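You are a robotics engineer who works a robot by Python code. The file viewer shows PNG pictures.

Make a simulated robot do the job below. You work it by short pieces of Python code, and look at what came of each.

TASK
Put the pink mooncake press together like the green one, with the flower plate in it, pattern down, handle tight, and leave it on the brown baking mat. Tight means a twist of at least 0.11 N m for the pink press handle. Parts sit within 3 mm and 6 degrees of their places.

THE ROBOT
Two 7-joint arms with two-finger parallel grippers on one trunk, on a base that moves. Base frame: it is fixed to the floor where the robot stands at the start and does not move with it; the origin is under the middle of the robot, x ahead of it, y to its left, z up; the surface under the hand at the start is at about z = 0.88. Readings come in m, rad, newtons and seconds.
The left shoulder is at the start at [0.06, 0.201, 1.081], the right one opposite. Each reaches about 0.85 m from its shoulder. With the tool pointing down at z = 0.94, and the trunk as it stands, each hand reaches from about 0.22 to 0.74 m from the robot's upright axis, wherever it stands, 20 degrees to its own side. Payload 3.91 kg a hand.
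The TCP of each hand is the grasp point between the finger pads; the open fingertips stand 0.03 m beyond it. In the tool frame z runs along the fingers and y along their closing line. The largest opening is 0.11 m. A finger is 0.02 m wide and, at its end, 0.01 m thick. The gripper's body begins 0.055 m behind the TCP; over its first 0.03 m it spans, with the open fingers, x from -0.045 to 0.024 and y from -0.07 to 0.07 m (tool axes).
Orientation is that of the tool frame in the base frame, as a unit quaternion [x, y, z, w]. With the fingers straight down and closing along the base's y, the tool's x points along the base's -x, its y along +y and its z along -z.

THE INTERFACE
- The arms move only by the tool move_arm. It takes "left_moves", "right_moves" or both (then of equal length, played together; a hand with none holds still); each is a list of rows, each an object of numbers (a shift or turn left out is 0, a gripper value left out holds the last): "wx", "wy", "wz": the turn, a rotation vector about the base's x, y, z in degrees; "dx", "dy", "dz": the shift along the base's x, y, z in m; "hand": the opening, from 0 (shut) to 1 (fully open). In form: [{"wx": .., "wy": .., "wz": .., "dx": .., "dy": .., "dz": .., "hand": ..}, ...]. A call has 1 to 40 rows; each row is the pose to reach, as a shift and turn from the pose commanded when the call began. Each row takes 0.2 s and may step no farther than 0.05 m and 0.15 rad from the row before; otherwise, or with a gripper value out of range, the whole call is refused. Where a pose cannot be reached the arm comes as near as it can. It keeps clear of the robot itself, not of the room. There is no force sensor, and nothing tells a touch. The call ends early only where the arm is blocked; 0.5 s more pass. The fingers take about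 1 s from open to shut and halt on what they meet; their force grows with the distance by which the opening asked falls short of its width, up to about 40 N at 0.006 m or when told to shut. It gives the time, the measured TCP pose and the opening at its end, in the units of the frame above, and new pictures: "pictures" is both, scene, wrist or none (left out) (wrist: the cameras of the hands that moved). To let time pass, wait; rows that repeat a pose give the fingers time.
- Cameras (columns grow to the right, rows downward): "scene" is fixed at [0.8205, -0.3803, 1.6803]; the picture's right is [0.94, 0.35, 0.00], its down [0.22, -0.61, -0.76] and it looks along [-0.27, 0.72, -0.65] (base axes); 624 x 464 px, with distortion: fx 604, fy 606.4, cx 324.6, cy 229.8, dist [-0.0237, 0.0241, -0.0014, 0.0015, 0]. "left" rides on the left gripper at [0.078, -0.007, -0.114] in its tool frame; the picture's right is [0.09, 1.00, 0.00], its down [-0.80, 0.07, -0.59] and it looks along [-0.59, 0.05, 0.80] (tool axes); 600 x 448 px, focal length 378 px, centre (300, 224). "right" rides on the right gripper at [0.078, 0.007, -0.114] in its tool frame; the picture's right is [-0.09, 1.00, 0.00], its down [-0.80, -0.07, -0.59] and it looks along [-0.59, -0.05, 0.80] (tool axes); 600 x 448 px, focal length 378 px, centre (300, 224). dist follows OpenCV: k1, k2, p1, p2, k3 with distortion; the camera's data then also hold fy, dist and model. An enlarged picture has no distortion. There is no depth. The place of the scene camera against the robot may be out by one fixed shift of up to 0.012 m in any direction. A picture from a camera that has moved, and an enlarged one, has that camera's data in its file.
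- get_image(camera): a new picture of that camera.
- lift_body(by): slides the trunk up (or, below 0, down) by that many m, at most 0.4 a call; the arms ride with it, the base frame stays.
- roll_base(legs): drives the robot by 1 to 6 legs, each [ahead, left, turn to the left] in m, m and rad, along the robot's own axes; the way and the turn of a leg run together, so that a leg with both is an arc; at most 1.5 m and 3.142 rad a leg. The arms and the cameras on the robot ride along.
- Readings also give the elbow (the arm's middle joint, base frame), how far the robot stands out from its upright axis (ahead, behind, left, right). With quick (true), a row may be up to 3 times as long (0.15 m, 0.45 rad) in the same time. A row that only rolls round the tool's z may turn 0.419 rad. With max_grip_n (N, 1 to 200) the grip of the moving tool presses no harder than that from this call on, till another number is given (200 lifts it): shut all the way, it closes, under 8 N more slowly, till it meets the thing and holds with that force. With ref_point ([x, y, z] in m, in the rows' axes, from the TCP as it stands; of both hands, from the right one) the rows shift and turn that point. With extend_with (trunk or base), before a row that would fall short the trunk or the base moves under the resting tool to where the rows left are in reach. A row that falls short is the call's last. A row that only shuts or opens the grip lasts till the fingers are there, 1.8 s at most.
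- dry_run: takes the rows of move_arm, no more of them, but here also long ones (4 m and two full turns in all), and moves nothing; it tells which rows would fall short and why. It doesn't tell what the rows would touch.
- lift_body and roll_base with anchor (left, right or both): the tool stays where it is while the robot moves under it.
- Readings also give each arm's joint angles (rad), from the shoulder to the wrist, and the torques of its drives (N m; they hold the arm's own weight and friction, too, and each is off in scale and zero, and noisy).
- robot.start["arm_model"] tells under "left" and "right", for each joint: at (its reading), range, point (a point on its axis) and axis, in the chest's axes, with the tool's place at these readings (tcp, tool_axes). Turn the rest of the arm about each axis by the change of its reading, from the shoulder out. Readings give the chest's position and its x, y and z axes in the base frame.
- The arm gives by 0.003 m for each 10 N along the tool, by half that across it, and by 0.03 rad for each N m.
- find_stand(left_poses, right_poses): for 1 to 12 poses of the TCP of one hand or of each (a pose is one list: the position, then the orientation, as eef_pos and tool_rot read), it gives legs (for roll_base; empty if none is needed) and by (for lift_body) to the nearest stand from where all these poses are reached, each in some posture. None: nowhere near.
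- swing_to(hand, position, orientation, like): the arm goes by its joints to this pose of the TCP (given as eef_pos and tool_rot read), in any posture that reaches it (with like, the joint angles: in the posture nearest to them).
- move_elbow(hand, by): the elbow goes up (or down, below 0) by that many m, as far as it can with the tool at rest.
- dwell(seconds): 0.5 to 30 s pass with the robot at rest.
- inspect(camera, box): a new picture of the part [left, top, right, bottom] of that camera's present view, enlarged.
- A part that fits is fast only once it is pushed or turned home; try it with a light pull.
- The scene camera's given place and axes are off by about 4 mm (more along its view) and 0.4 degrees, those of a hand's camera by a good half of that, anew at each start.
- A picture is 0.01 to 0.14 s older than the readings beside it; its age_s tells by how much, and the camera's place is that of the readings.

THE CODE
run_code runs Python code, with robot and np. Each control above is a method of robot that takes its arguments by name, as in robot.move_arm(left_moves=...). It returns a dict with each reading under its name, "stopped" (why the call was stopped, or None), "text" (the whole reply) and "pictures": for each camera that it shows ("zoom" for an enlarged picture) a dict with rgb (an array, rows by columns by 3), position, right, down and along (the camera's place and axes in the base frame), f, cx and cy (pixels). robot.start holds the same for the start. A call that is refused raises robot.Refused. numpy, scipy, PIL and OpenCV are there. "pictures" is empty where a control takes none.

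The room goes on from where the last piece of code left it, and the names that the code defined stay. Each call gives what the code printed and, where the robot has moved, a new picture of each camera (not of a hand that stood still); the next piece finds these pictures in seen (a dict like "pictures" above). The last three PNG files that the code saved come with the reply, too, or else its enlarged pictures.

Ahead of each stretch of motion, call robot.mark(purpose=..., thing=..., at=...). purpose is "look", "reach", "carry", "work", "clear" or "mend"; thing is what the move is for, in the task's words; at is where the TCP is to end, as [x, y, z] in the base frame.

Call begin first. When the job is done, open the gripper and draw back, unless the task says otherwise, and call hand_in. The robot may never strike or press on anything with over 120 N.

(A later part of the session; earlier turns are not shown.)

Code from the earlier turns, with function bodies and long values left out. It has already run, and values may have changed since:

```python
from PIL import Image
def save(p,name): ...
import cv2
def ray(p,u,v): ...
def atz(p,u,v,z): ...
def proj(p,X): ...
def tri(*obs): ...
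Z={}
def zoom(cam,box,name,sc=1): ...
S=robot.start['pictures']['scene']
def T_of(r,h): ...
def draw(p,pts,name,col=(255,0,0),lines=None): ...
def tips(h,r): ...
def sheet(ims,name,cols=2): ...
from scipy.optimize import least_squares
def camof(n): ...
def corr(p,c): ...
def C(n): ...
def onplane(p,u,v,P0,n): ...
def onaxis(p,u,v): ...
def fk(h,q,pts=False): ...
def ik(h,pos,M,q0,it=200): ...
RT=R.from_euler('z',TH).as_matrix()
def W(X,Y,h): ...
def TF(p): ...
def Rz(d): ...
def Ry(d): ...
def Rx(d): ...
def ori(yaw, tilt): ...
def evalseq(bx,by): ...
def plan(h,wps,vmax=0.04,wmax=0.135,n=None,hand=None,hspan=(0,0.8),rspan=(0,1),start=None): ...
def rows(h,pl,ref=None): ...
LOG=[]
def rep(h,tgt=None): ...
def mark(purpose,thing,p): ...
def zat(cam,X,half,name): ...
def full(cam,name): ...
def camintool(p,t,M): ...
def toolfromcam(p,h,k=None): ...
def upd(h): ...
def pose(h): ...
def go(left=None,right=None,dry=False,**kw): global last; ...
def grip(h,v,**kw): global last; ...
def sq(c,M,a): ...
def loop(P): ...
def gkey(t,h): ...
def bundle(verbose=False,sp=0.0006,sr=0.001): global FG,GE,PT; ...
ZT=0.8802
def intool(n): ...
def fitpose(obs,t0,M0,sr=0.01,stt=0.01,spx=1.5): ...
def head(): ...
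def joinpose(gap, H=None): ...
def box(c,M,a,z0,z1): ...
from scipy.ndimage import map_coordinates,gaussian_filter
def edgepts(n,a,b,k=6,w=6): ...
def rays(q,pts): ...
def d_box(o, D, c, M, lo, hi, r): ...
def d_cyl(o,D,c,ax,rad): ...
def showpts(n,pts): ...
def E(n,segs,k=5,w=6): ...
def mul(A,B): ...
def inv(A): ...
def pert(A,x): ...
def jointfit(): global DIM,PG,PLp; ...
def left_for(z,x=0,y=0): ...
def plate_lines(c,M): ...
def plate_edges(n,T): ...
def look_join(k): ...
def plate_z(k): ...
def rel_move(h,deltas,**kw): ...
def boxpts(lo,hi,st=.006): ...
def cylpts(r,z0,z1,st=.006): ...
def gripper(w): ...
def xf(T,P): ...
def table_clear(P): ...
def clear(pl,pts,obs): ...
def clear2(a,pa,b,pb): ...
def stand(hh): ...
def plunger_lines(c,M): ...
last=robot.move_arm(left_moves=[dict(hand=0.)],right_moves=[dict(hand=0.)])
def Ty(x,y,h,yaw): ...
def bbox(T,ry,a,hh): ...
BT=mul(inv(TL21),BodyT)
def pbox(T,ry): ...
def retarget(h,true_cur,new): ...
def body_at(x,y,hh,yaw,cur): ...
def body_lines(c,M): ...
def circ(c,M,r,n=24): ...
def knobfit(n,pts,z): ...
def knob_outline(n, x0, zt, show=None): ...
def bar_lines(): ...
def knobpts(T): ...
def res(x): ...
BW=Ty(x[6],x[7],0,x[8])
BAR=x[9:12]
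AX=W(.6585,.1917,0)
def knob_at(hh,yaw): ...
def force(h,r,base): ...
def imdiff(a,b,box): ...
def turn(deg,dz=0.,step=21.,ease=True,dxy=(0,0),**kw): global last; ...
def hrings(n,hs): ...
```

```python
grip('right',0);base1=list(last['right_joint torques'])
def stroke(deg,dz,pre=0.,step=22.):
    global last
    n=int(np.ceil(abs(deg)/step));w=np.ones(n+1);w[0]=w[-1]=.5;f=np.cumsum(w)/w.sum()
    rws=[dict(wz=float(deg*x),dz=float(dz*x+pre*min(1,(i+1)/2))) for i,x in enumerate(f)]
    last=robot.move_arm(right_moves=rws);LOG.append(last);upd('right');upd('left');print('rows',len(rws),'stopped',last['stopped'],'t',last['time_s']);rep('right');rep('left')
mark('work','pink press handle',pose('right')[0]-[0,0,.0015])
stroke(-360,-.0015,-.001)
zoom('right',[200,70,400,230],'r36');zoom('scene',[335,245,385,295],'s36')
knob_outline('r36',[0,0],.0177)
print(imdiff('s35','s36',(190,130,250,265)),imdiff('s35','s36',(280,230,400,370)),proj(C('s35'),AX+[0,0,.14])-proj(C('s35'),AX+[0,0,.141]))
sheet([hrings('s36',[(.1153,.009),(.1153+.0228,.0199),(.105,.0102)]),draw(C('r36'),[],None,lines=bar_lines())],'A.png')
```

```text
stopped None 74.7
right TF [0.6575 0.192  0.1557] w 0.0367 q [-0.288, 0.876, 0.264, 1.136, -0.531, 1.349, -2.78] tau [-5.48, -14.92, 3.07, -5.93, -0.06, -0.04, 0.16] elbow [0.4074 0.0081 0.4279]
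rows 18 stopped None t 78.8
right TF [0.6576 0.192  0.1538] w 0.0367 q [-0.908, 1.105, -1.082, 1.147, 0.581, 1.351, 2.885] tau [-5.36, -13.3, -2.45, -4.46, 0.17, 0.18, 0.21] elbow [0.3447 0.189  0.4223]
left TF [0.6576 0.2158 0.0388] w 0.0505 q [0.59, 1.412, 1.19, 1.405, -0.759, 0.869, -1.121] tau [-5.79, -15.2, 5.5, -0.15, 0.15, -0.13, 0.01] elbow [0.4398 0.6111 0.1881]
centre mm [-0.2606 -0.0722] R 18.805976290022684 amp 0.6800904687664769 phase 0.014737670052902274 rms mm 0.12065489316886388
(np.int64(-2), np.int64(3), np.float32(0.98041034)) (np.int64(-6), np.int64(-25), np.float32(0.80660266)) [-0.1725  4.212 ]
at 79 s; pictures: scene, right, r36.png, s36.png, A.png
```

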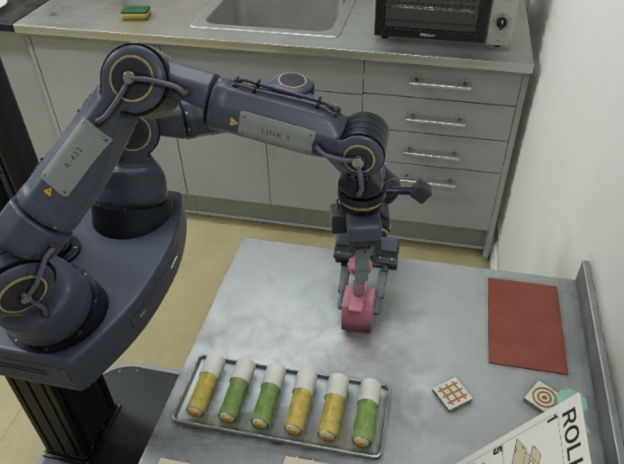

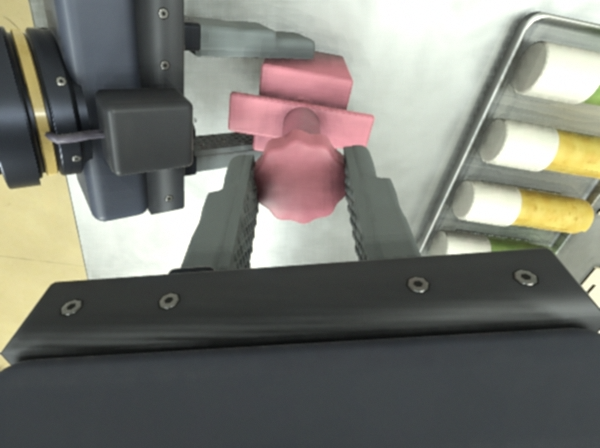

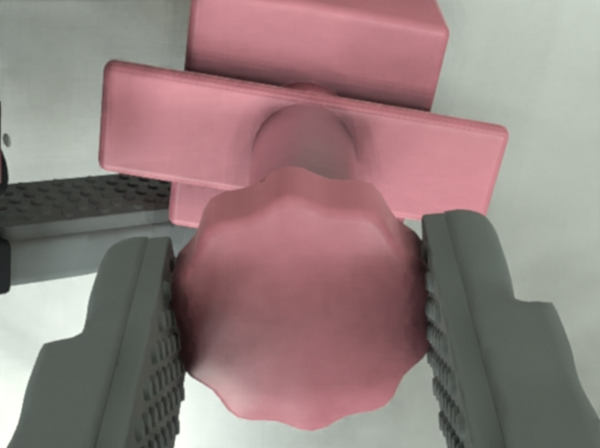

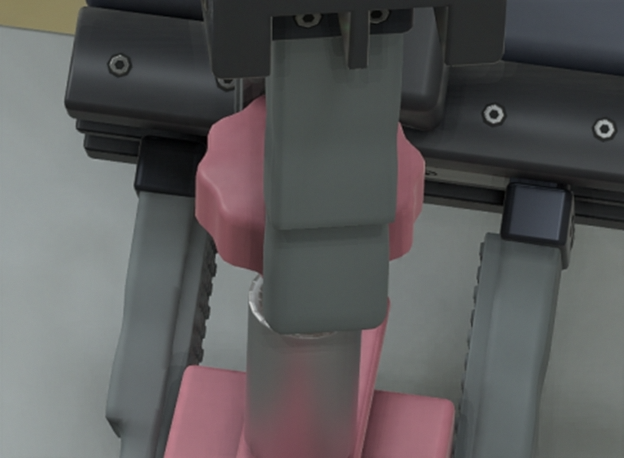

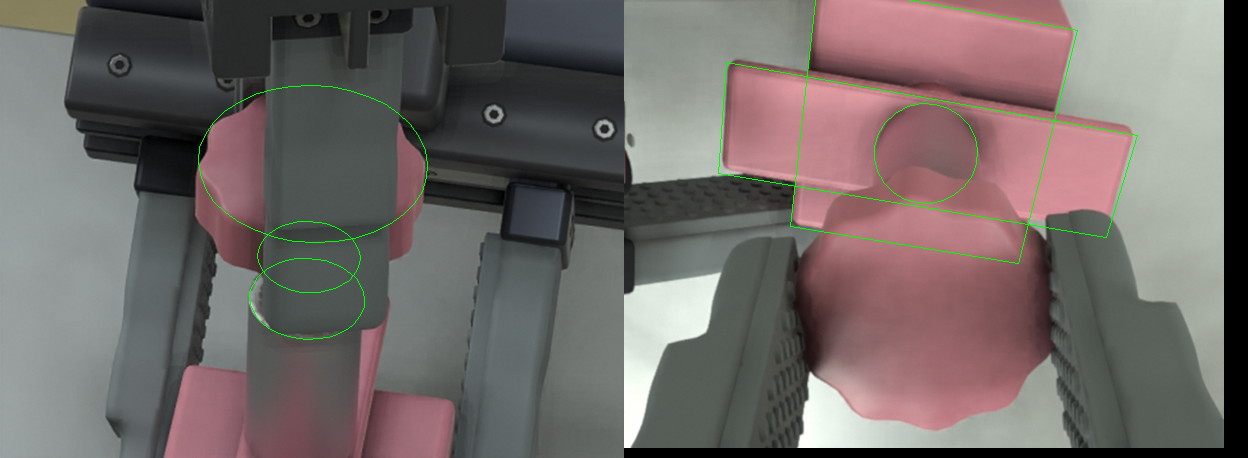

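```python
def barfit(n,show=None):
    T0=toolfromcam(Z[n],'right');q=intool(n);x=np.zeros(6)
    im=Z[n]['rgb'].astype(float);red=im[...,0]-im[...,1]
    for it,w in enumerate((12,5)):
        Bt=mul(inv(pert(T0,x)),BW);P=lambda a,b,z:proj(q,Bt[0]+Bt[1]@np.array([a,b,z]));pts=[]
        cen=P(0,0,.069)
        segs=[((-.008,s*.04),(.008,s*.04)) for s in(-1,1)]+[((a,s*.029),(a,s*.037)) for a in(-.0109,.0109) for s in(-1,1)]
        for a,b in segs:
            A,B=P(*a,.069),P(*b,.069);d=(B-A)/np.linalg.norm(B-A);nn=np.array([-d[1],d[0]]);nn*=np.sign(nn@((A+B)/2-cen))
            for t in np.linspace(0,1,7):
                c=A+(B-A)*t;s=np.arange(-w-4,w+4,.2);Q=c+s[:,None]*nn
                if Q.min()<1 or Q[:,0].max()>598 or Q[:,1].max()>446: continue
                v=np.mean([map_coordinates(red,[Q[:,1]+k*d[1],Q[:,0]+k*d[0]],order=1,mode='nearest') for k in(-2,0,2)],0)
                g=map_coordinates(im[...,1],[Q[:,1],Q[:,0]],order=1)
                if v[:10].mean()<45 or v[-10:].mean()>25 or g[-10:].mean()<150: continue
                gi=np.gradient(gaussian_filter(g,4));pts.append(Q[gi.argmax()])
        ry=rays(q,pts)
        f=lambda x:np.r_[d_box(*ry,*mul(inv(pert(T0,x)),BW),[-BAR[0],-BAR[1],BAR[2]-.004],[BAR[0],BAR[1],BAR[2]],.0012)/.0001,x[:3]/.002,x[3:]/.002]
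        s=least_squares(f,x,x_scale=.001,loss='soft_l1');x=s.x
    T=pert(T0,x);print(n,len(pts),'tool',np.round(TF(T[0])*1000,2),'corr',np.round(x*1000,2),'cost',round(s.cost,1))
    if show: showpts(n,pts).save(show)
    return T
for n in('r31','r32','r33','r34','r35','r36'): barfit(n,'A.png')
```

```text
r31 10 tool [657.7  190.81 160.32] corr [-0.27 -1.04  0.18 -0.11  0.02 -0.03] cost 0.3
r32 14 tool [656.47 191.15 156.77] corr [-0.15 -0.42  0.09 -0.02  0.02  0.06] cost 0.2
r33 14 tool [657.93 190.93 156.37] corr [-0.62  0.21  0.2   0.08  0.07  0.32] cost 0.5
r34 1 tool [657.17 191.21 155.9 ] corr [-0.44  1.12  0.    0.09  0.04  0.  ] cost 0.2
r35 11 tool [658.34 191.49 155.97] corr [ 0.44 -0.16  0.72 -0.02 -0.04  0.  ] cost 0.2
r36 23 tool [658.02 191.61 155.2 ] corr [ 0.48 -0.31  1.41  0.17 -0.02  0.71] cost 0.7
at 79 s; pictures: A.png
```

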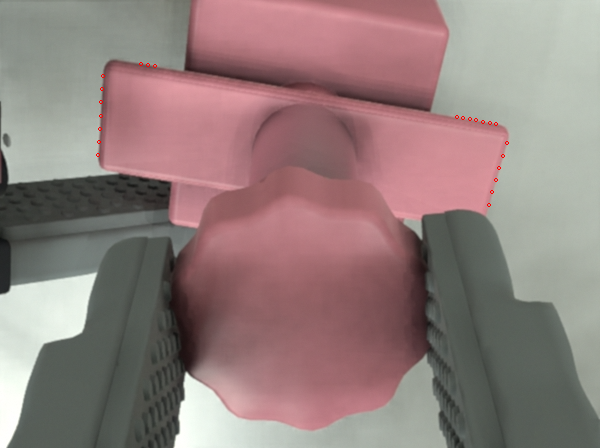

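```python
def ecc(a,b,polys,mode=cv2.MOTION_AFFINE):
    A=Z[a]['rgb'][...,1].astype(np.float32);B=Z[b]['rgb'][...,1].astype(np.float32)
    A=gaussian_filter(A,1.5)-gaussian_filter(A,8);B=gaussian_filter(B,1.5)-gaussian_filter(B,8)
    m=np.zeros(A.shape,np.uint8)
    for l,t,r,bb in polys:m[t:bb,l:r]=1
    yy,xx=np.nonzero(m);c=np.array([xx.mean(),yy.mean()]);a0=A[yy,xx]
    def f(x):
        M=(1+x[2])*np.array([[np.cos(x[3]),-np.sin(x[3])],[np.sin(x[3]),np.cos(x[3])]]) if mode else np.eye(2)
        P=(np.c_[xx,yy]-c)@M.T+c+x[:2];return map_coordinates(B,[P[:,1],P[:,0]],order=1,mode='nearest')*(1+x[4])-a0
    s=least_squares(f,np.zeros(5),x_scale=[1,1,.005,.005,.1],diff_step=None,loss='soft_l1',f_scale=3);return s.x
BARP=[(90,48,150,178),(450,105,518,195)]
x=ecc('r35','r36',BARP);print(x,'closer by mm',x[2]*.214/.99*1000/np.cos(np.radians(36.4)))
print(ecc('r35','r36',[(215,385,400,440)],0),ecc('s35','s36',[(190,120,255,268),(412,135,432,260)],0))
```

```text
[ 2.0303  2.3704  0.0027 -0.0107 -0.1116] closer by mm 0.7364760250206729
[-1.6872 -1.1257  0.0002  0.     -0.1898] [-1.873   3.376  -0.001   0.     -0.0203]
at 79 s; pictures: none, as the robot has not moved
```

```python
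def back(deg,dz,dxy=(0,0),step=23.):
    global last
    n=int(np.ceil(abs(deg)/step));w=np.ones(n+1);w[0]=w[-1]=.5;f=np.cumsum(w)/w.sum();d=RT@np.array([*dxy,0])
    rws=[dict(hand=.455,dz=float(dz))]*3+[dict(wz=float(deg*x),dz=float(dz),dx=float(d[0]*x),dy=float(d[1]*x)) for x in f]
    last=robot.move_arm(right_moves=rws);LOG.append(last);upd('right');upd('left');print('rows',len(rws),'stopped',last['stopped'],'t',last['time_s']);rep('right')
def look(k):
    zoom('right',[200,70,400,230],'r%d'%k);zoom('scene',[335,245,385,295],'s%d'%k)
    x=ecc('s35','s%d'%k,[(190,120,255,268),(412,135,432,260)],0);print('scene: handle lower than at s35 by mm',x[1]/4.21,'sideways px',x[0])
    return x
back(360,.0016)
look(37)
for z in(.017,.018,.019):knob_outline('r37',[0,0],z)
```

```text
rows 20 stopped None t 83.3
right TF [0.6576 0.1904 0.1552] w 0.0506 q [-0.291, 0.873, 0.253, 1.143, -0.52, 1.339, -2.782] tau [-6.05, -15.5, 2.96, -5.89, -0.1, 0.05, 0.17] elbow [0.4083 0.0088 0.4322]
scene: handle lower than at s35 by mm 0.9190691653786094 sideways px 0.5752999901183158
centre mm [1.201  0.3374] R 18.904492373347793 amp 0.706840160458214 phase 0.23270125323021418 rms mm 0.057594634159023536
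centre mm [0.6219 0.2911] R 19.04758638296488 amp 0.7189394561678519 phase 0.19053017983017995 rms mm 0.06343996191496157
centre mm [0.0479 0.2542] R 19.19461113403735 amp 0.7166565503028449 phase 0.2482987839180737 rms mm 0.06753507684644357
at 83 s; pictures: scene, right, r37.png, s37.png
```

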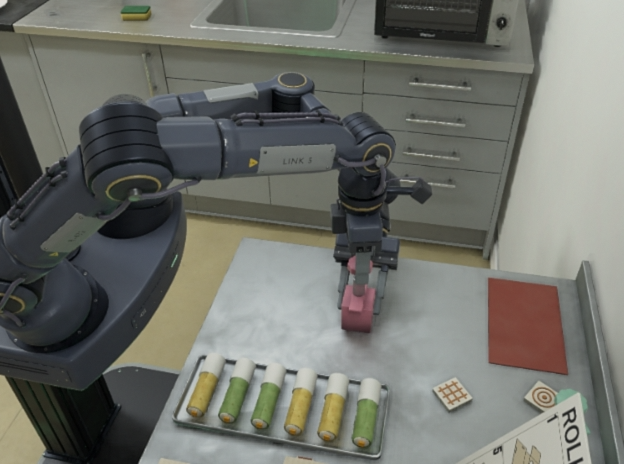

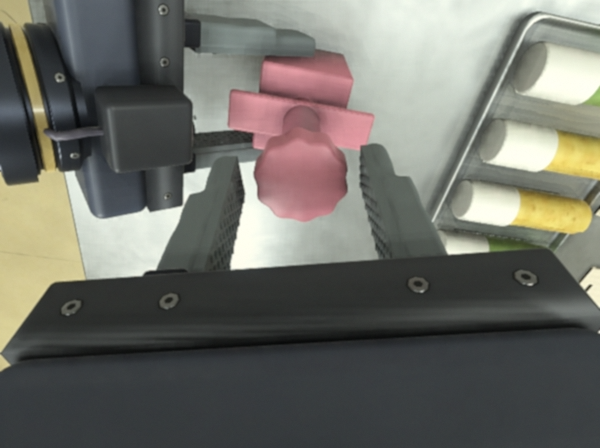

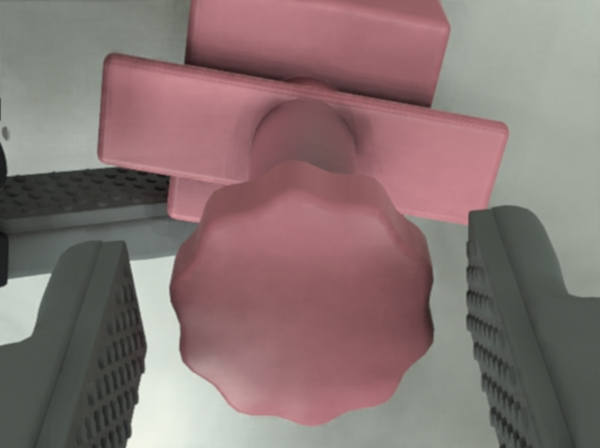

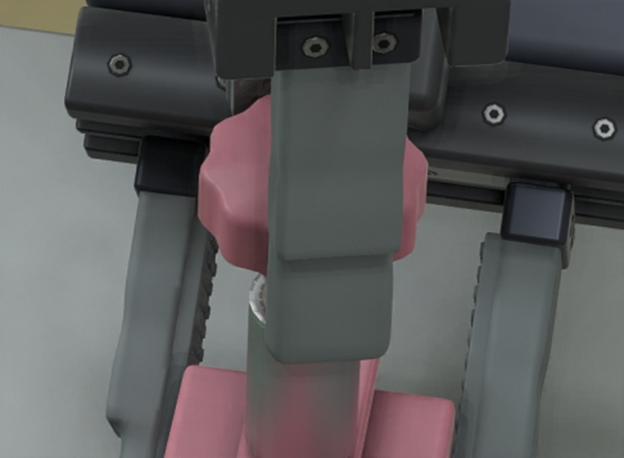

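```python
grip('right',0)
mark('work','pink press handle',pose('right')[0]-[0,0,.0013])
stroke(-360,-.0013,-.0006)
look(38);knob_outline('r38',[0,0],.018)
```

```text
stopped None 84.8
right TF [0.6573 0.1934 0.1538] w 0.0366 q [-0.293, 0.876, 0.251, 1.141, -0.522, 1.339, -2.782] tau [-6.26, -16.18, 3.07, -5.72, -0.03, -0.13, 0.16] elbow [0.4055 0.0132 0.4291]
rows 18 stopped None t 88.9
right TF [0.6584 0.1911 0.1527] w 0.0366 q [-0.901, 1.101, -1.068, 1.148, 0.572, 1.346, 2.885] tau [-4.83, -13.76, -2.95, -5.61, -0.15, 0.19, 0.16] elbow [0.3488 0.1868 0.4255]
left TF [0.6577 0.2159 0.0388] w 0.0505 q [0.59, 1.414, 1.19, 1.405, -0.761, 0.867, -1.122] tau [-5.14, -14.3, 5.58, -0.21, 0.23, -0.06, -0.06] elbow [0.4398 0.6111 0.1881]
scene: handle lower than at s35 by mm 2.2536586002910832 sideways px -0.15193224719236165
centre mm [-0.3854 -0.104 ] R 18.911817814596407 amp 0.6875359138344563 phase 0.22674279489414317 rms mm 0.5680727408500574
at 89 s; pictures: scene, right, r38.png, s38.png
```

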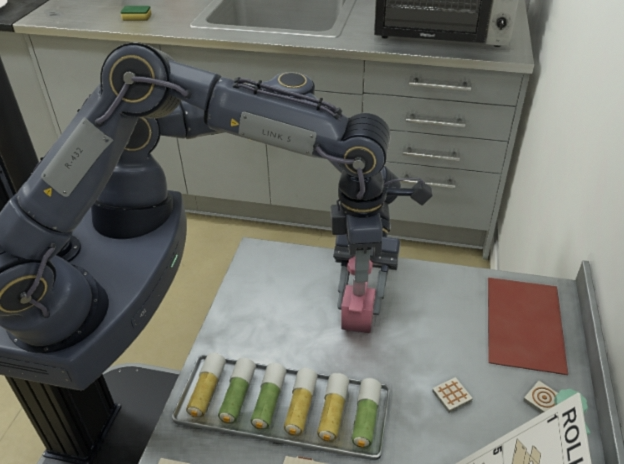

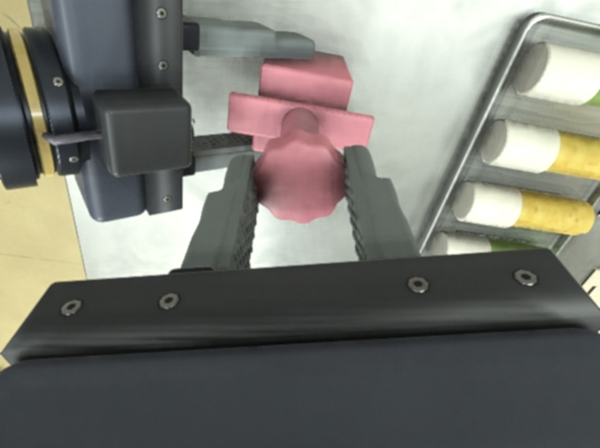

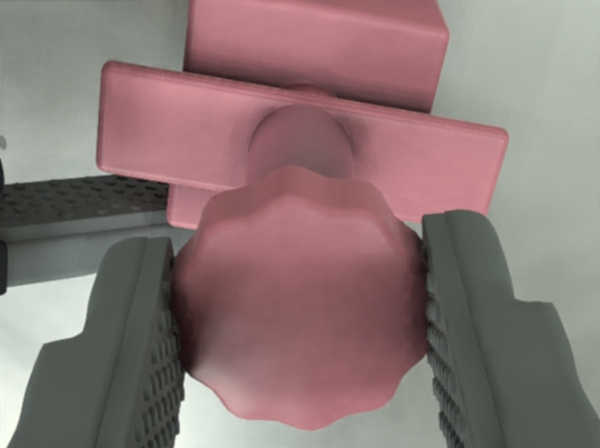

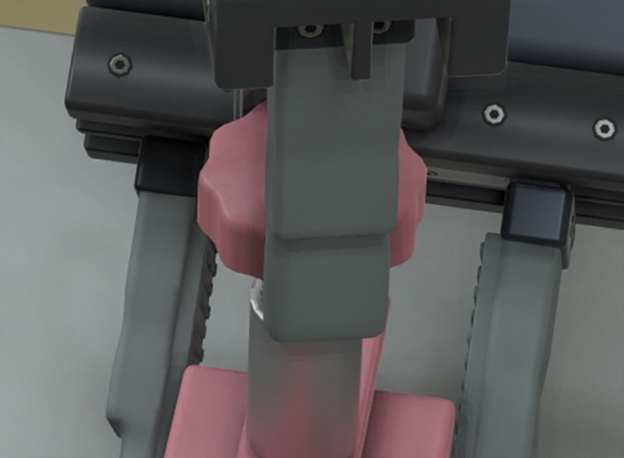

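```python
back(360,.0007)
look(39);knob_outline('r39',[0,0],.018)
grip('right',0)
mark('work','pink press handle',pose('right')[0]-[0,0,.0012])
stroke(-360,-.0012,-.0003)
look(40);knob_outline('r40',[0,0],.018)
```

```text
rows 20 stopped None t 93.8
right TF [0.6582 0.192  0.1526] w 0.0494 q [-0.278, 0.878, 0.271, 1.141, -0.531, 1.34, -2.782] tau [-6.0, -16.33, 3.54, -5.77, -0.03, -0.08, 0.15] elbow [0.4089 0.0075 0.4278]
scene: handle lower than at s35 by mm 2.179415418698136 sideways px 0.6379025887010091
centre mm [-0.4917 -0.49  ] R 19.079136507525188 amp 0.7068609189246644 phase 0.5253792556883567 rms mm 0.06587576260855281
stopped None 95.3
right TF [0.6586 0.1907 0.153 ] w 0.0367 q [-0.279, 0.876, 0.269, 1.143, -0.531, 1.339, -2.773] tau [-5.37, -15.2, 2.8, -5.36, -0.1, -0.04, 0.15] elbow [0.4089 0.0075 0.4278]
rows 18 stopped None t 99.3
right TF [0.6579 0.1903 0.1518] w 0.0367 q [-0.897, 1.105, -1.066, 1.145, 0.572, 1.349, 2.88] tau [-5.95, -14.88, -3.5, -5.76, 0.08, -0.04, 0.22] elbow [0.3492 0.1862 0.4257]
left TF [0.6577 0.2158 0.0388] w 0.0505 q [0.59, 1.414, 1.19, 1.407, -0.761, 0.867, -1.122] tau [-5.4, -15.1, 5.11, -0.05, 0.07, -0.18, 0.02] elbow [0.4398 0.6111 0.1881]
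scene: handle lower than at s35 by mm 3.5302264312354117 sideways px 1.0078017645707718
centre mm [-0.2811 -0.1189] R 18.926629574920543 amp 0.6818264239814978 phase -0.09238254445985561 rms mm 0.10848071221488283
at 99 s; pictures: scene, s39.png, r40.png, s40.png
```

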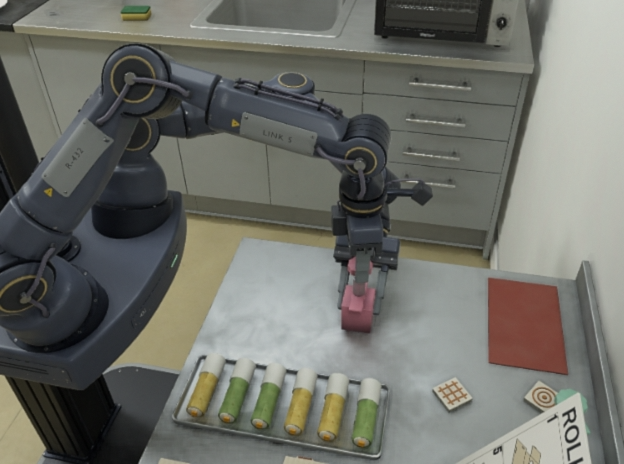

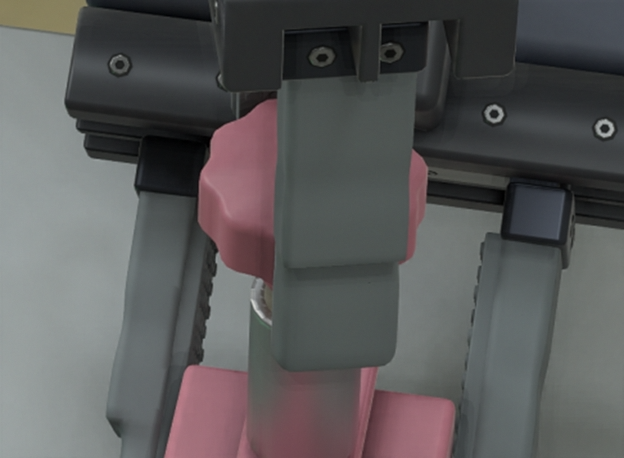

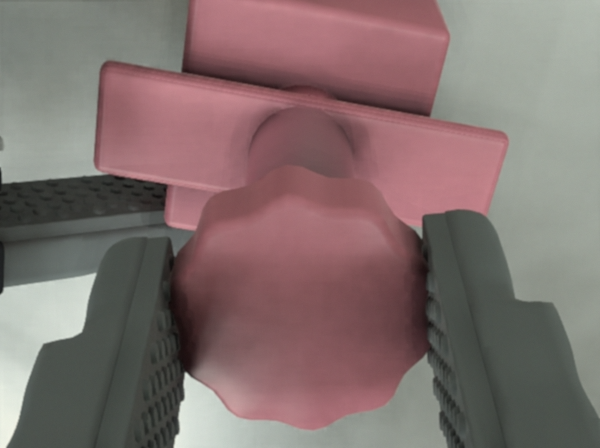

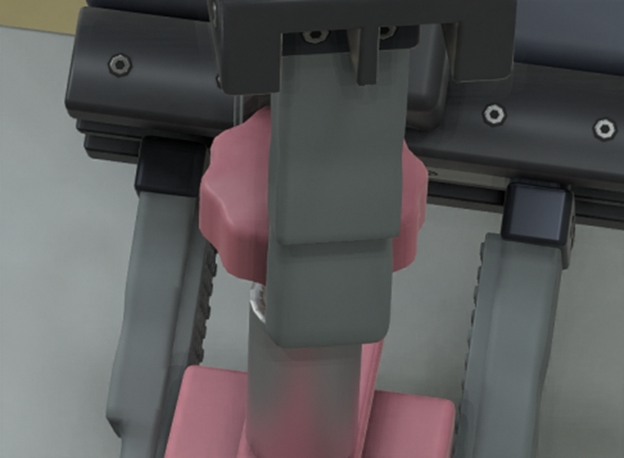

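```python
back(360,.0003)
look(41);knob_outline('r41',[0,0],.018)
grip('right',0)
mark('work','pink press handle',pose('right')[0]-[0,0,.001])
TOT=0;K=42
def step_turn(deg):
    global last,TOT,K
    n=int(np.ceil(abs(deg)/23));f=np.arange(1,n+1)/n
    last=robot.move_arm(right_moves=[dict(wz=float(-deg*x),dz=float(-.00125*deg/360*x)) for x in f]);LOG.append(last);TOT+=deg;upd('right')
    n_='r%d'%K;K+=1;Z[n_]=robot.inspect(camera='right',box=[200,70,400,230])['pictures']['zoom']
    print('turned',TOT,'tau7',last['right_joint torques'][6],'q7',last['right_joint angles'][6],'w',last['right_width'],'left tau',last['left_joint torques'],last['stopped'])
    x=knob_outline(n_,[0,0],.018);ph=(np.degrees(x[4])+(18 if x[3]<0 else 0)+18)%36-18
    return last['right_joint torques'][6],ph
for d in[90]+[45]*6:
    t7,ph=step_turn(d)
    if abs(t7-.18)>.085 or abs(ph)>1.5 or last['right_width']>.0373: break
```

```text
rows 20 stopped None t 104.0
right TF [0.6587 0.191  0.1518] w 0.0493 q [-0.279, 0.878, 0.272, 1.143, -0.538, 1.342, -2.775] tau [-6.52, -15.82, 2.81, -6.07, 0.11, 0.0, 0.19] elbow [0.4095 0.0096 0.4265]
scene: handle lower than at s35 by mm 3.4719762653918886 sideways px 0.2771085305601644
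centre mm [ 0.168  -0.6087] R 19.050726432816152 amp 0.7037108025891026 phase -0.5446490323315949 rms mm 0.06733204481869443
stopped None 106.0
right TF [0.6584 0.1912 0.1529] w 0.0365 q [-0.281, 0.878, 0.271, 1.143, -0.539, 1.34, -2.772] tau [-6.4, -14.81, 3.09, -5.75, 0.08, -0.19, 0.13] elbow [0.4122 0.0089 0.4262]
turned 90 tau7 0.6 q7 -1.347 w 0.0377 left tau [-5.64, -15.05, 5.23, -0.41, 0.13, -0.37, 0.16] None
centre mm [-0.7149 -0.1042] R 18.934201374816915 amp -0.6876379477298832 phase -15.765753750257247 rms mm 0.10214732141809127
at 107 s; pictures: scene, right, r41.png, s41.png
```

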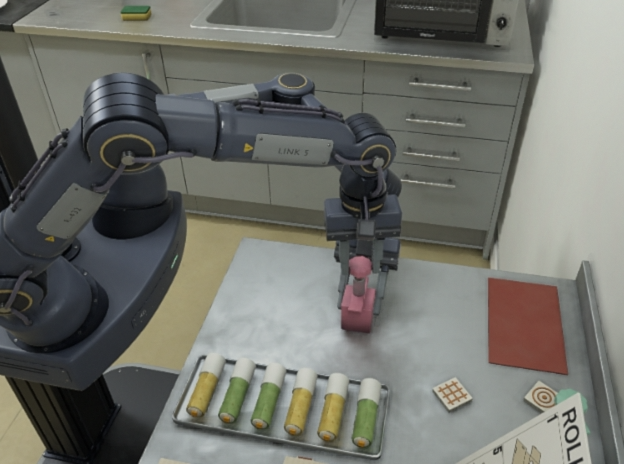

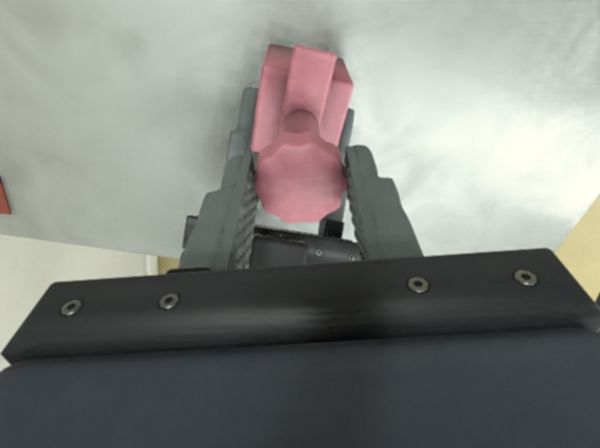

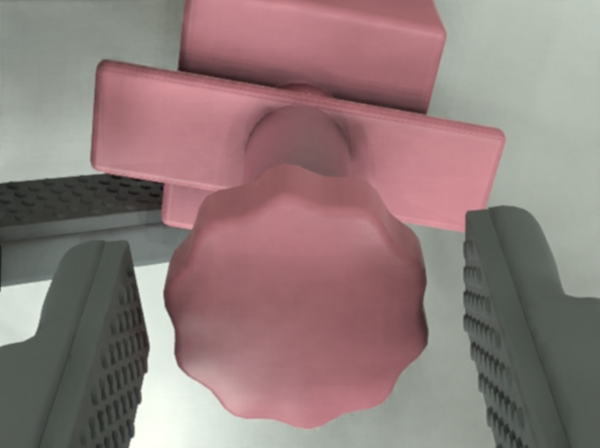

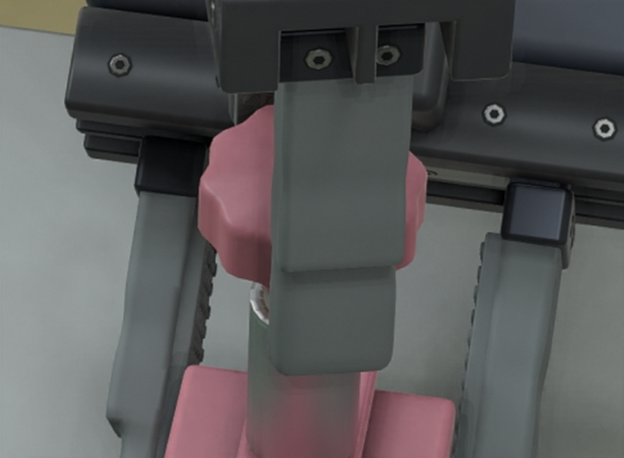

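```python
zoom('scene',[335,245,385,295],'s43');zoom('scene',[315,245,405,340],'s43b');zoom('left',[195,90,385,290],'l43')
print(imdiff('l21','l43',(130,330,480,430)))
sheet([hrings('s43',[(.1115,.009),(.1115+.0228,.0199),(.105,.0102)]),Image.fromarray(Z['s43b']['rgb']),Image.fromarray(Z['r42']['rgb']),Image.fromarray(Z['l43']['rgb'])],'A.png')
```

```text
(np.int64(0), np.int64(0), np.float32(0.96164715))
at 107 s; pictures: s43b.png, l43.png, A.png
```

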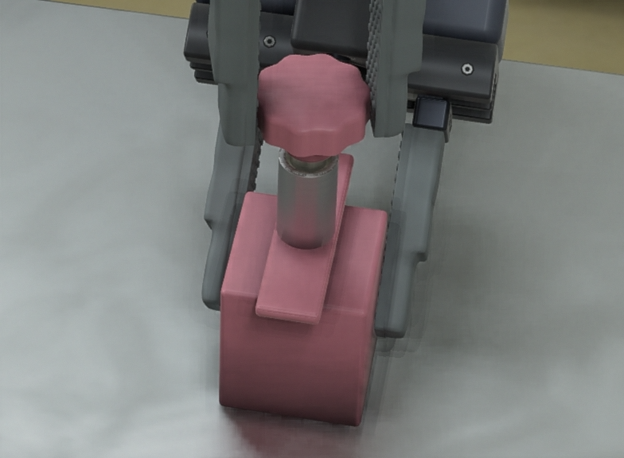

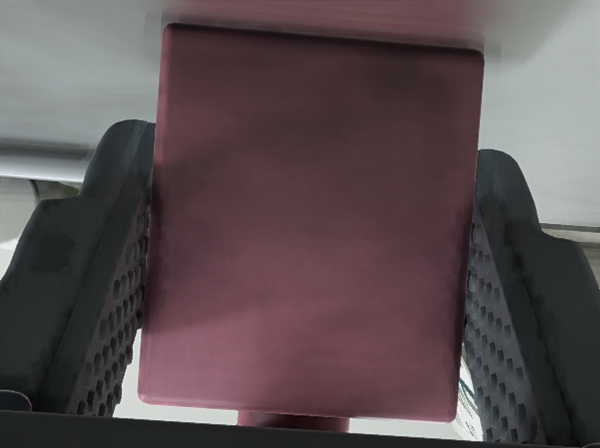

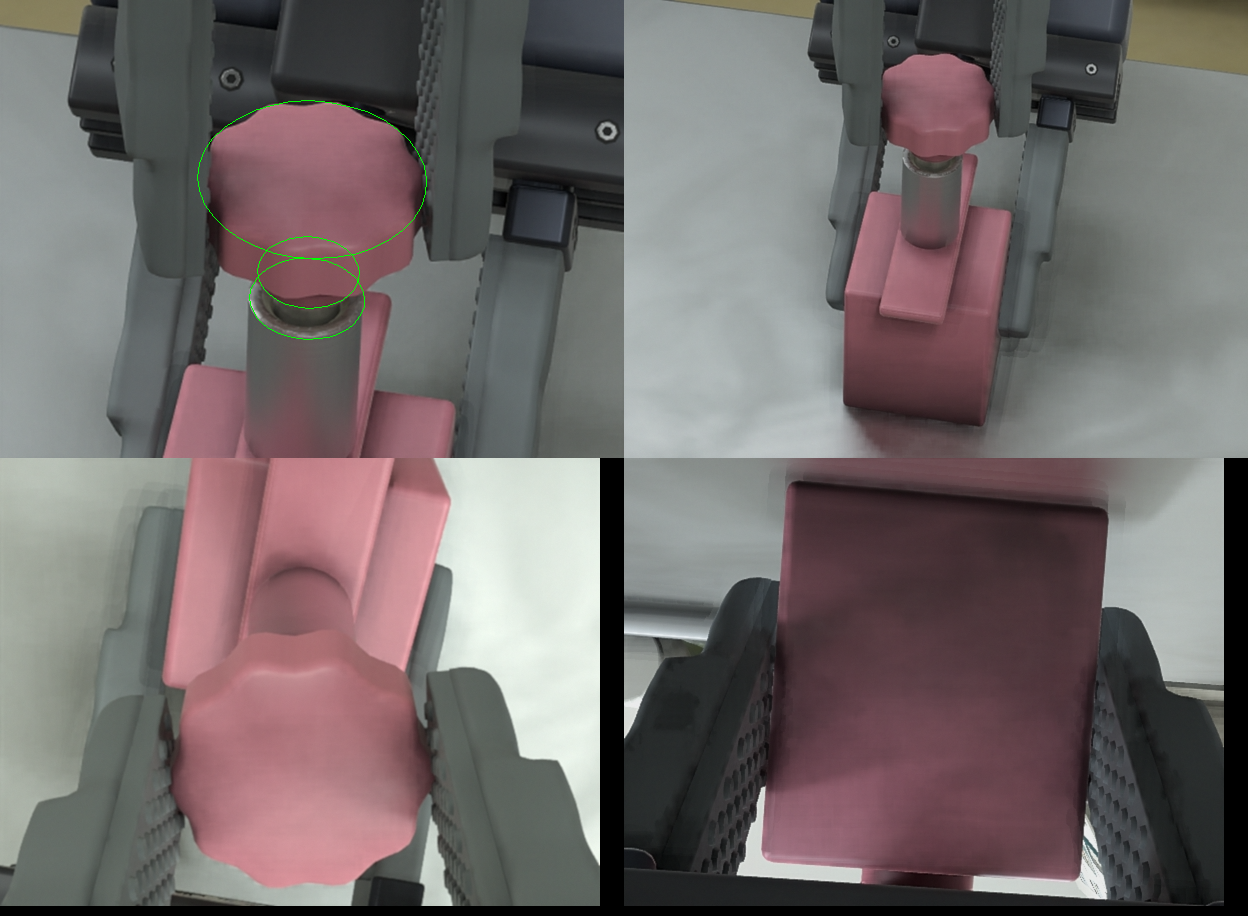

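```python
p,M=pose('right');away=W(.56,.07,.25)
mark('clear','pink press handle',away)
pl=[(p,M,.5)]*3+plan('right',[(p+[0,0,.045],M),(away,ori(70,0))],vmax=.035)
go(right=pl)
zoom('scene',[470,262,590,385],'s44');zoom('scene',[315,245,405,340],'s44b');zoom('left',[480,140,600,230],'l44')
sheet([Image.fromarray(Z[n]['rgb']) for n in('s44','s44b','l44')],'A.png')
```

```text
rows 12 stopped None t 110.4
right TF [0.5594 0.0675 0.2491] w 0.055 q [-0.49, 0.372, -0.208, 1.513, -0.265, 1.367, -0.859] tau [-4.06, -9.03, 1.83, -6.49, -0.11, 0.09, 0.1] elbow [ 0.2676 -0.0382  0.5142] err mm [-0.5933 -2.4821 -0.9163] deg [ 0.0181 -0.2726 -0.6361]
at 110 s; pictures: scene, right, s44b.png, l44.png, A.png
```

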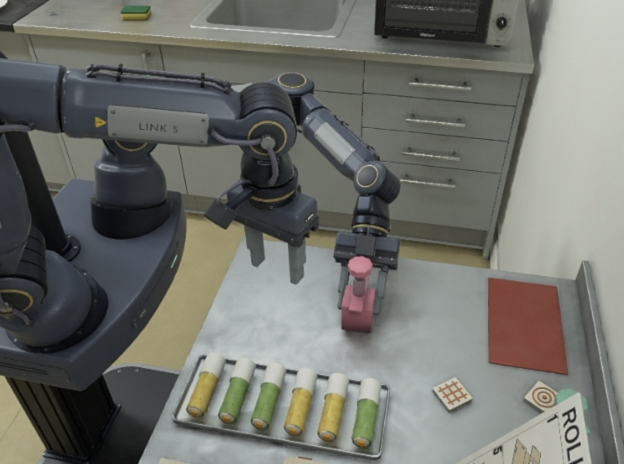

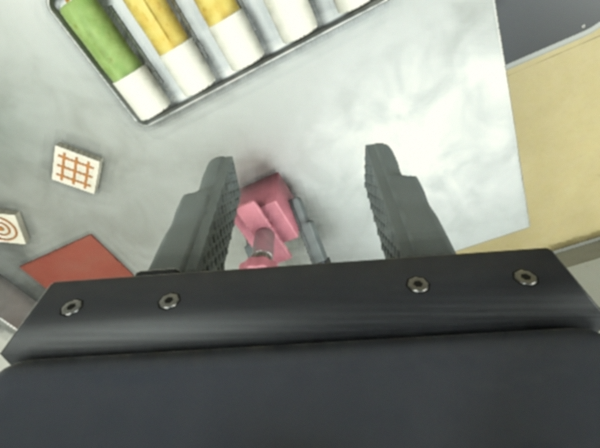

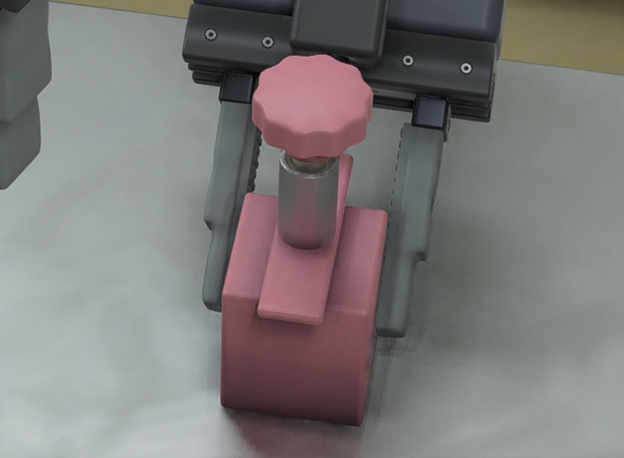

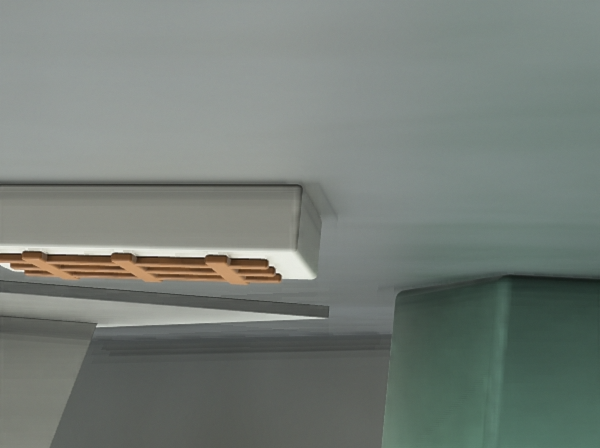

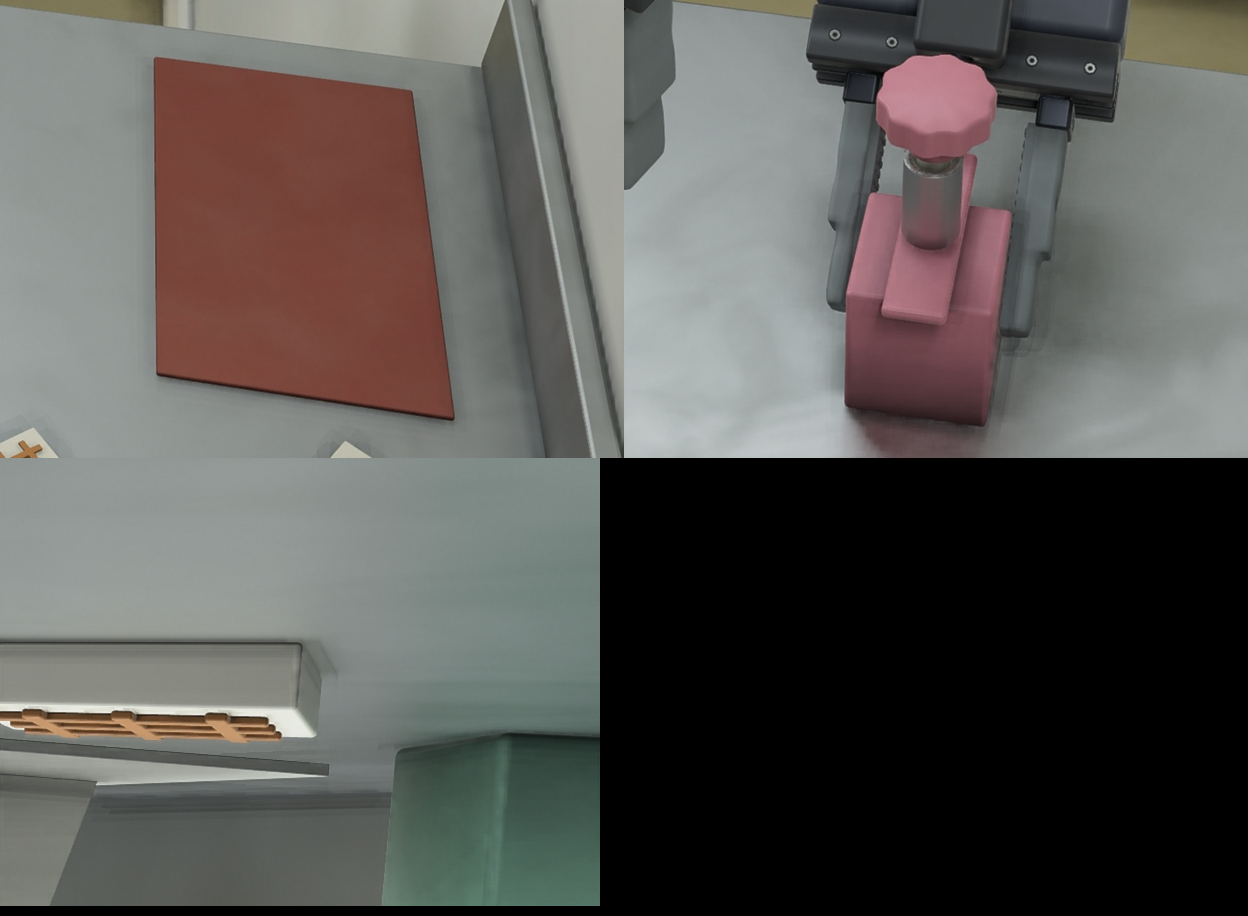

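```python
s=C('s44');mc=np.array([TF(atz(s,*uv,ZT+.003)) for uv in[(154,57),(412,91),(454,416),(157,373)]]);print(mc,mc.mean(0))
TLh=mul(Ty(.6586,.1917,0,0),inv(BT))
MX,MY,MYAW=.936,.245,60
wp=[body_at(.667,.194,.028,2,TLh),body_at(.80,.22,.042,30,TLh),body_at(MX-.012,MY-.002,.032,MYAW-2,TLh),body_at(MX,MY,.017,MYAW,TLh)]
plL=plan('left',wp,vmax=.03,wmax=.11)
print(clear(plL,gripper(.05),np.vstack([xf((W(0,0,0),RT),boxpts([.79,.035,0],[.86,.105,.012])),xf((W(0,0,0),RT),boxpts([1.03,0,0],[1.05,.37,.06]))])))
go(left=plL+[(*body_at(MX,MY,.002,MYAW,TLh),None)],dry=True)
```

```text
[[0.8805 0.3403 0.003 ]
 [1.0049 0.3404 0.003 ]
 [1.0054 0.1431 0.003 ]
 [0.8813 0.1416 0.003 ]] [0.943  0.2414 0.003 ]
(array([0.13 , 0.131, 0.127, 0.124, 0.125, 0.118, 0.112, 0.113, 0.115,
       0.112, 0.092, 0.078, 0.074]), np.float64(0.0216))
14 every row is in reach
at 110 s; pictures: scene
```

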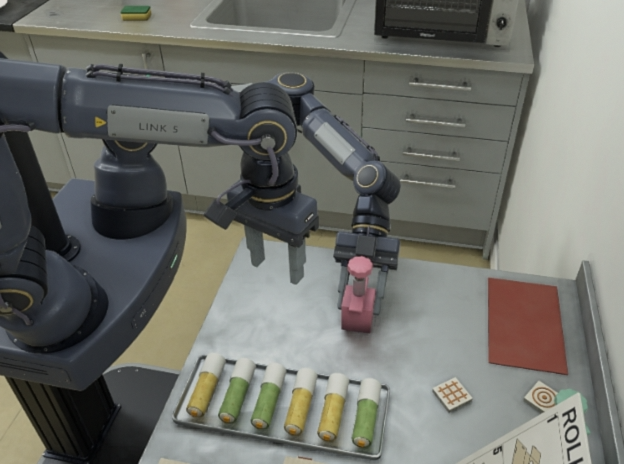

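```python
mark('carry','pink mooncake press',wp[-1][0])
go(left=plL)
Bc=mul(pose('left'),BT);print(TF(Bc[0]),RT.T@Bc[1][:,2])
zoom('left',[200,30,400,180],'l45');zat('scene',Bc[0]+[0,0,.05],60,'s45')
sheet([Image.fromarray(Z['l45']['rgb']).rotate(180),Image.fromarray(Z['s45']['rgb'])],'A.png')
```

```text
rows 13 stopped None t 114.1
left TF [0.9124 0.2567 0.0539] w 0.0505 q [0.108, 1.377, 0.649, 0.721, -0.864, 0.374, -0.206] tau [-8.59, -20.81, 4.84, -4.44, 0.26, -0.95, -0.1] elbow [0.4931 0.4745 0.2504] err mm [-0.2177 -1.8288 -0.8357] deg [ 0.5134  0.2189 -0.1546]
[0.9357 0.2433 0.0155] [ 0.0018 -0.007   1.    ]
at 114 s; pictures: scene, left, l45.png, A.png
```

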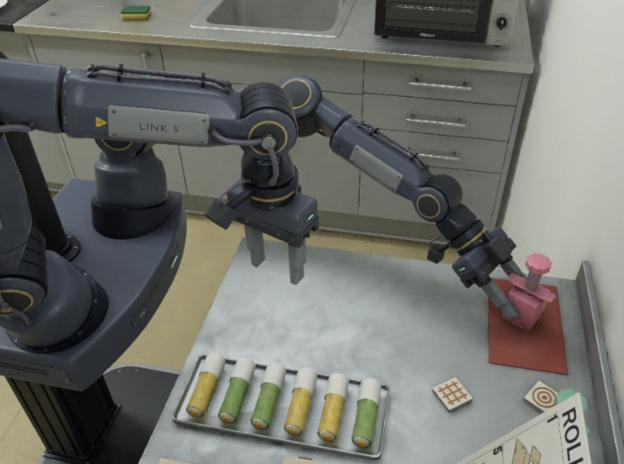

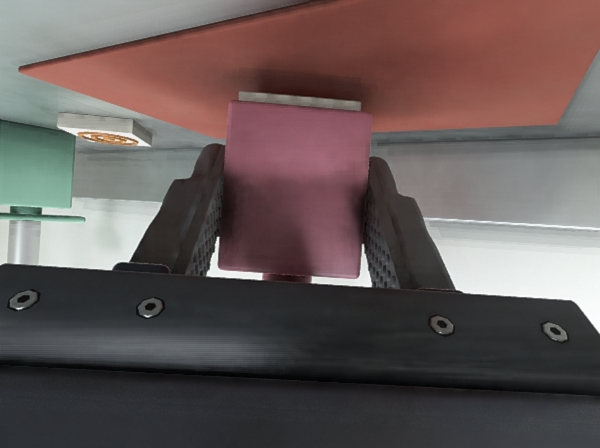

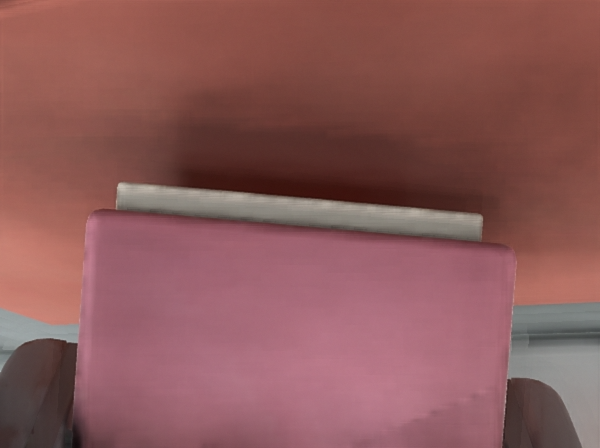

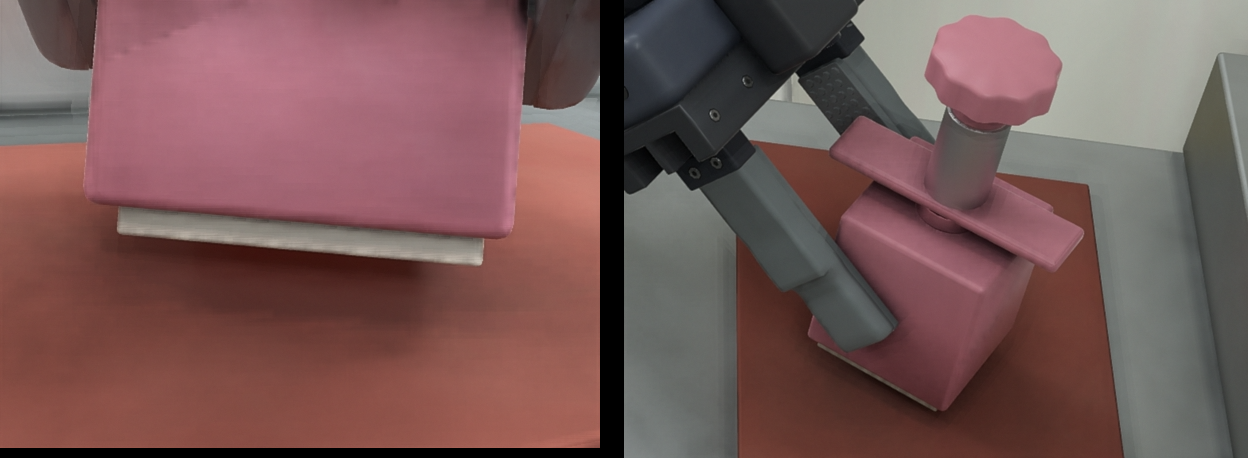

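```python
baseL=list(last['left_joint torques'])
w=body_at(.9357,.2433,.0021,MYAW,pose('left'))
mark('carry','pink mooncake press',w[0])
go(left=plan('left',[w],vmax=.005))
print(force('left',last,baseL),TF(mul(pose('left'),BT)[0]))
zoom('left',[200,30,400,180],'l46');zat('scene',Bc[0]+[0,0,.05],60,'s46')
sheet([Image.fromarray(Z['l46']['rgb']).rotate(180),Image.fromarray(Z['s46']['rgb'])],'A.png')
```

```text
rows 5 stopped None t 115.3
left TF [0.9115 0.2595 0.0434] w 0.0505 q [0.122, 1.396, 0.653, 0.726, -0.86, 0.349, -0.22] tau [-7.45, -19.52, 3.79, -3.21, 0.02, -0.7, -0.02] elbow [0.4953 0.4771 0.2406] err mm [-0.8266  2.4846  3.0659] deg [-0.2431 -0.0811  0.1388]
[-4.8939  0.7528 -2.392   0.0897 -0.6372  0.6526] [0.935  0.2457 0.0053]
at 115 s; pictures: scene, left, l46.png, A.png
```

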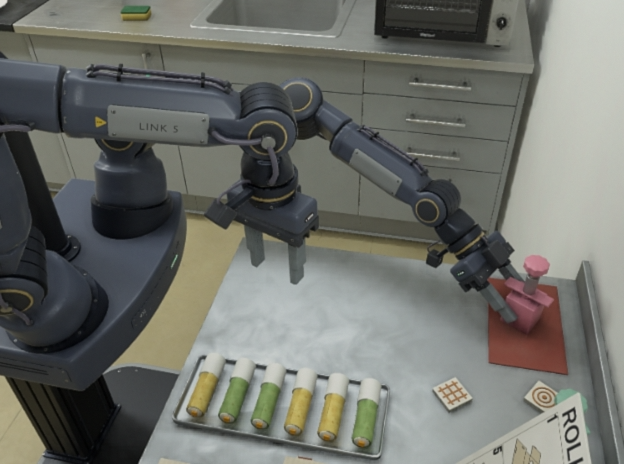

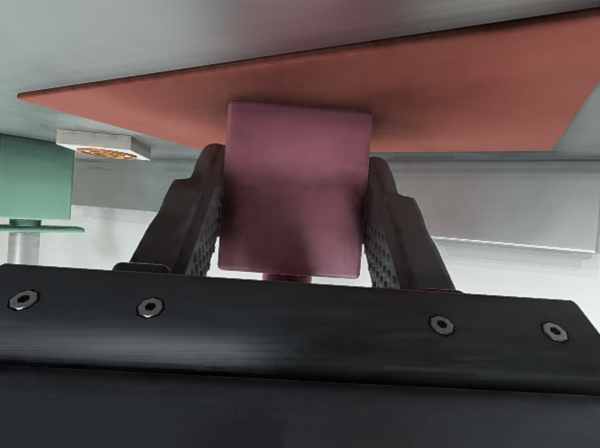

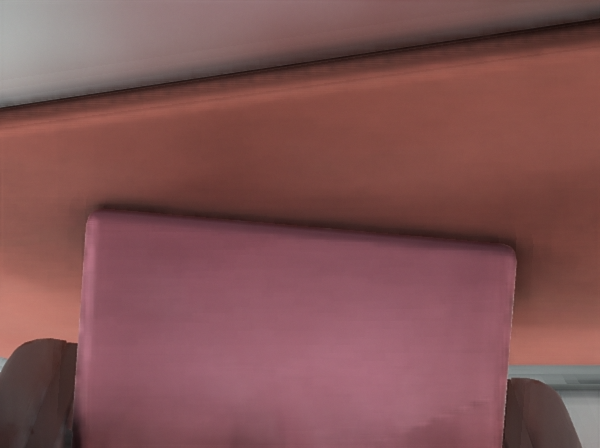

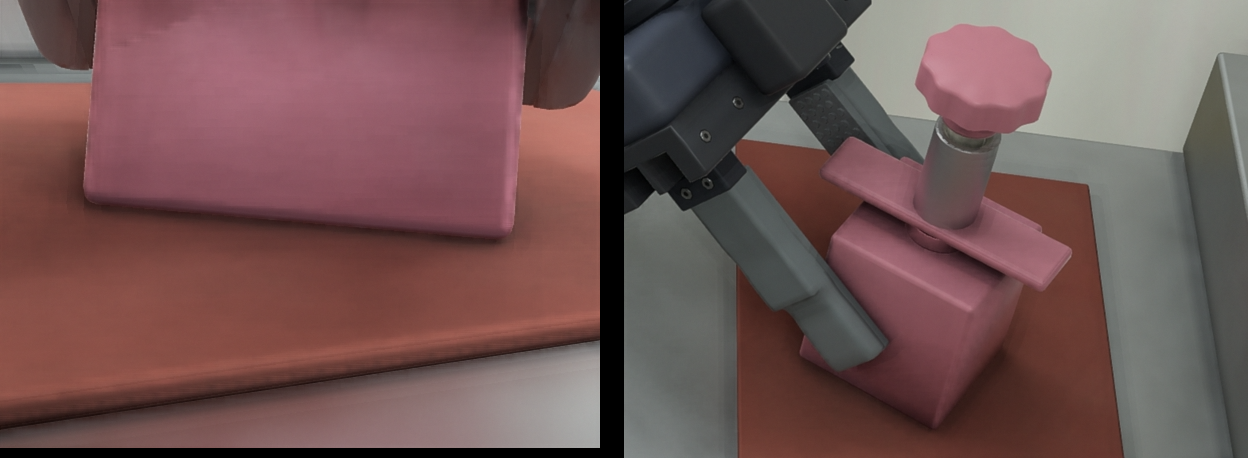

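```python
p,M=pose('left');end=p-M[:,2]*.13+[0,0,.02]
mark('clear','pink mooncake press',end)
pl=[(p+[0,0,.001],M,.72)]*3+plan('left',[(p-M[:,2]*.05+[0,0,.002],M),(end,M)],vmax=.03)
go(left=pl)
zat('scene',W(.936,.245,.06),60,'s47');zoom('left',[150,0,450,280],'l47');zoom('scene',[160,225,624,464],'s47b')
sheet([Image.fromarray(Z['s47']['rgb']),Image.fromarray(Z['l47']['rgb']).rotate(180),Image.fromarray(Z['s47b']['rgb']),Image.fromarray(S['rgb'])],'A.png')
```

```text
rows 10 stopped None t 117.8
left TF [0.8203 0.3147 0.1341] w 0.0794 q [0.246, 0.92, 0.541, 1.326, -0.876, 0.222, 0.03] tau [-6.55, -17.63, 5.5, -4.65, 0.1, -0.79, -0.07] elbow [0.4207 0.5501 0.3697] err mm [ 0.8252  1.4485 -3.6483] deg [ 0.1108  0.0014 -0.4753]
at 118 s; pictures: scene, left, l47.png, s47b.png, A.png
```

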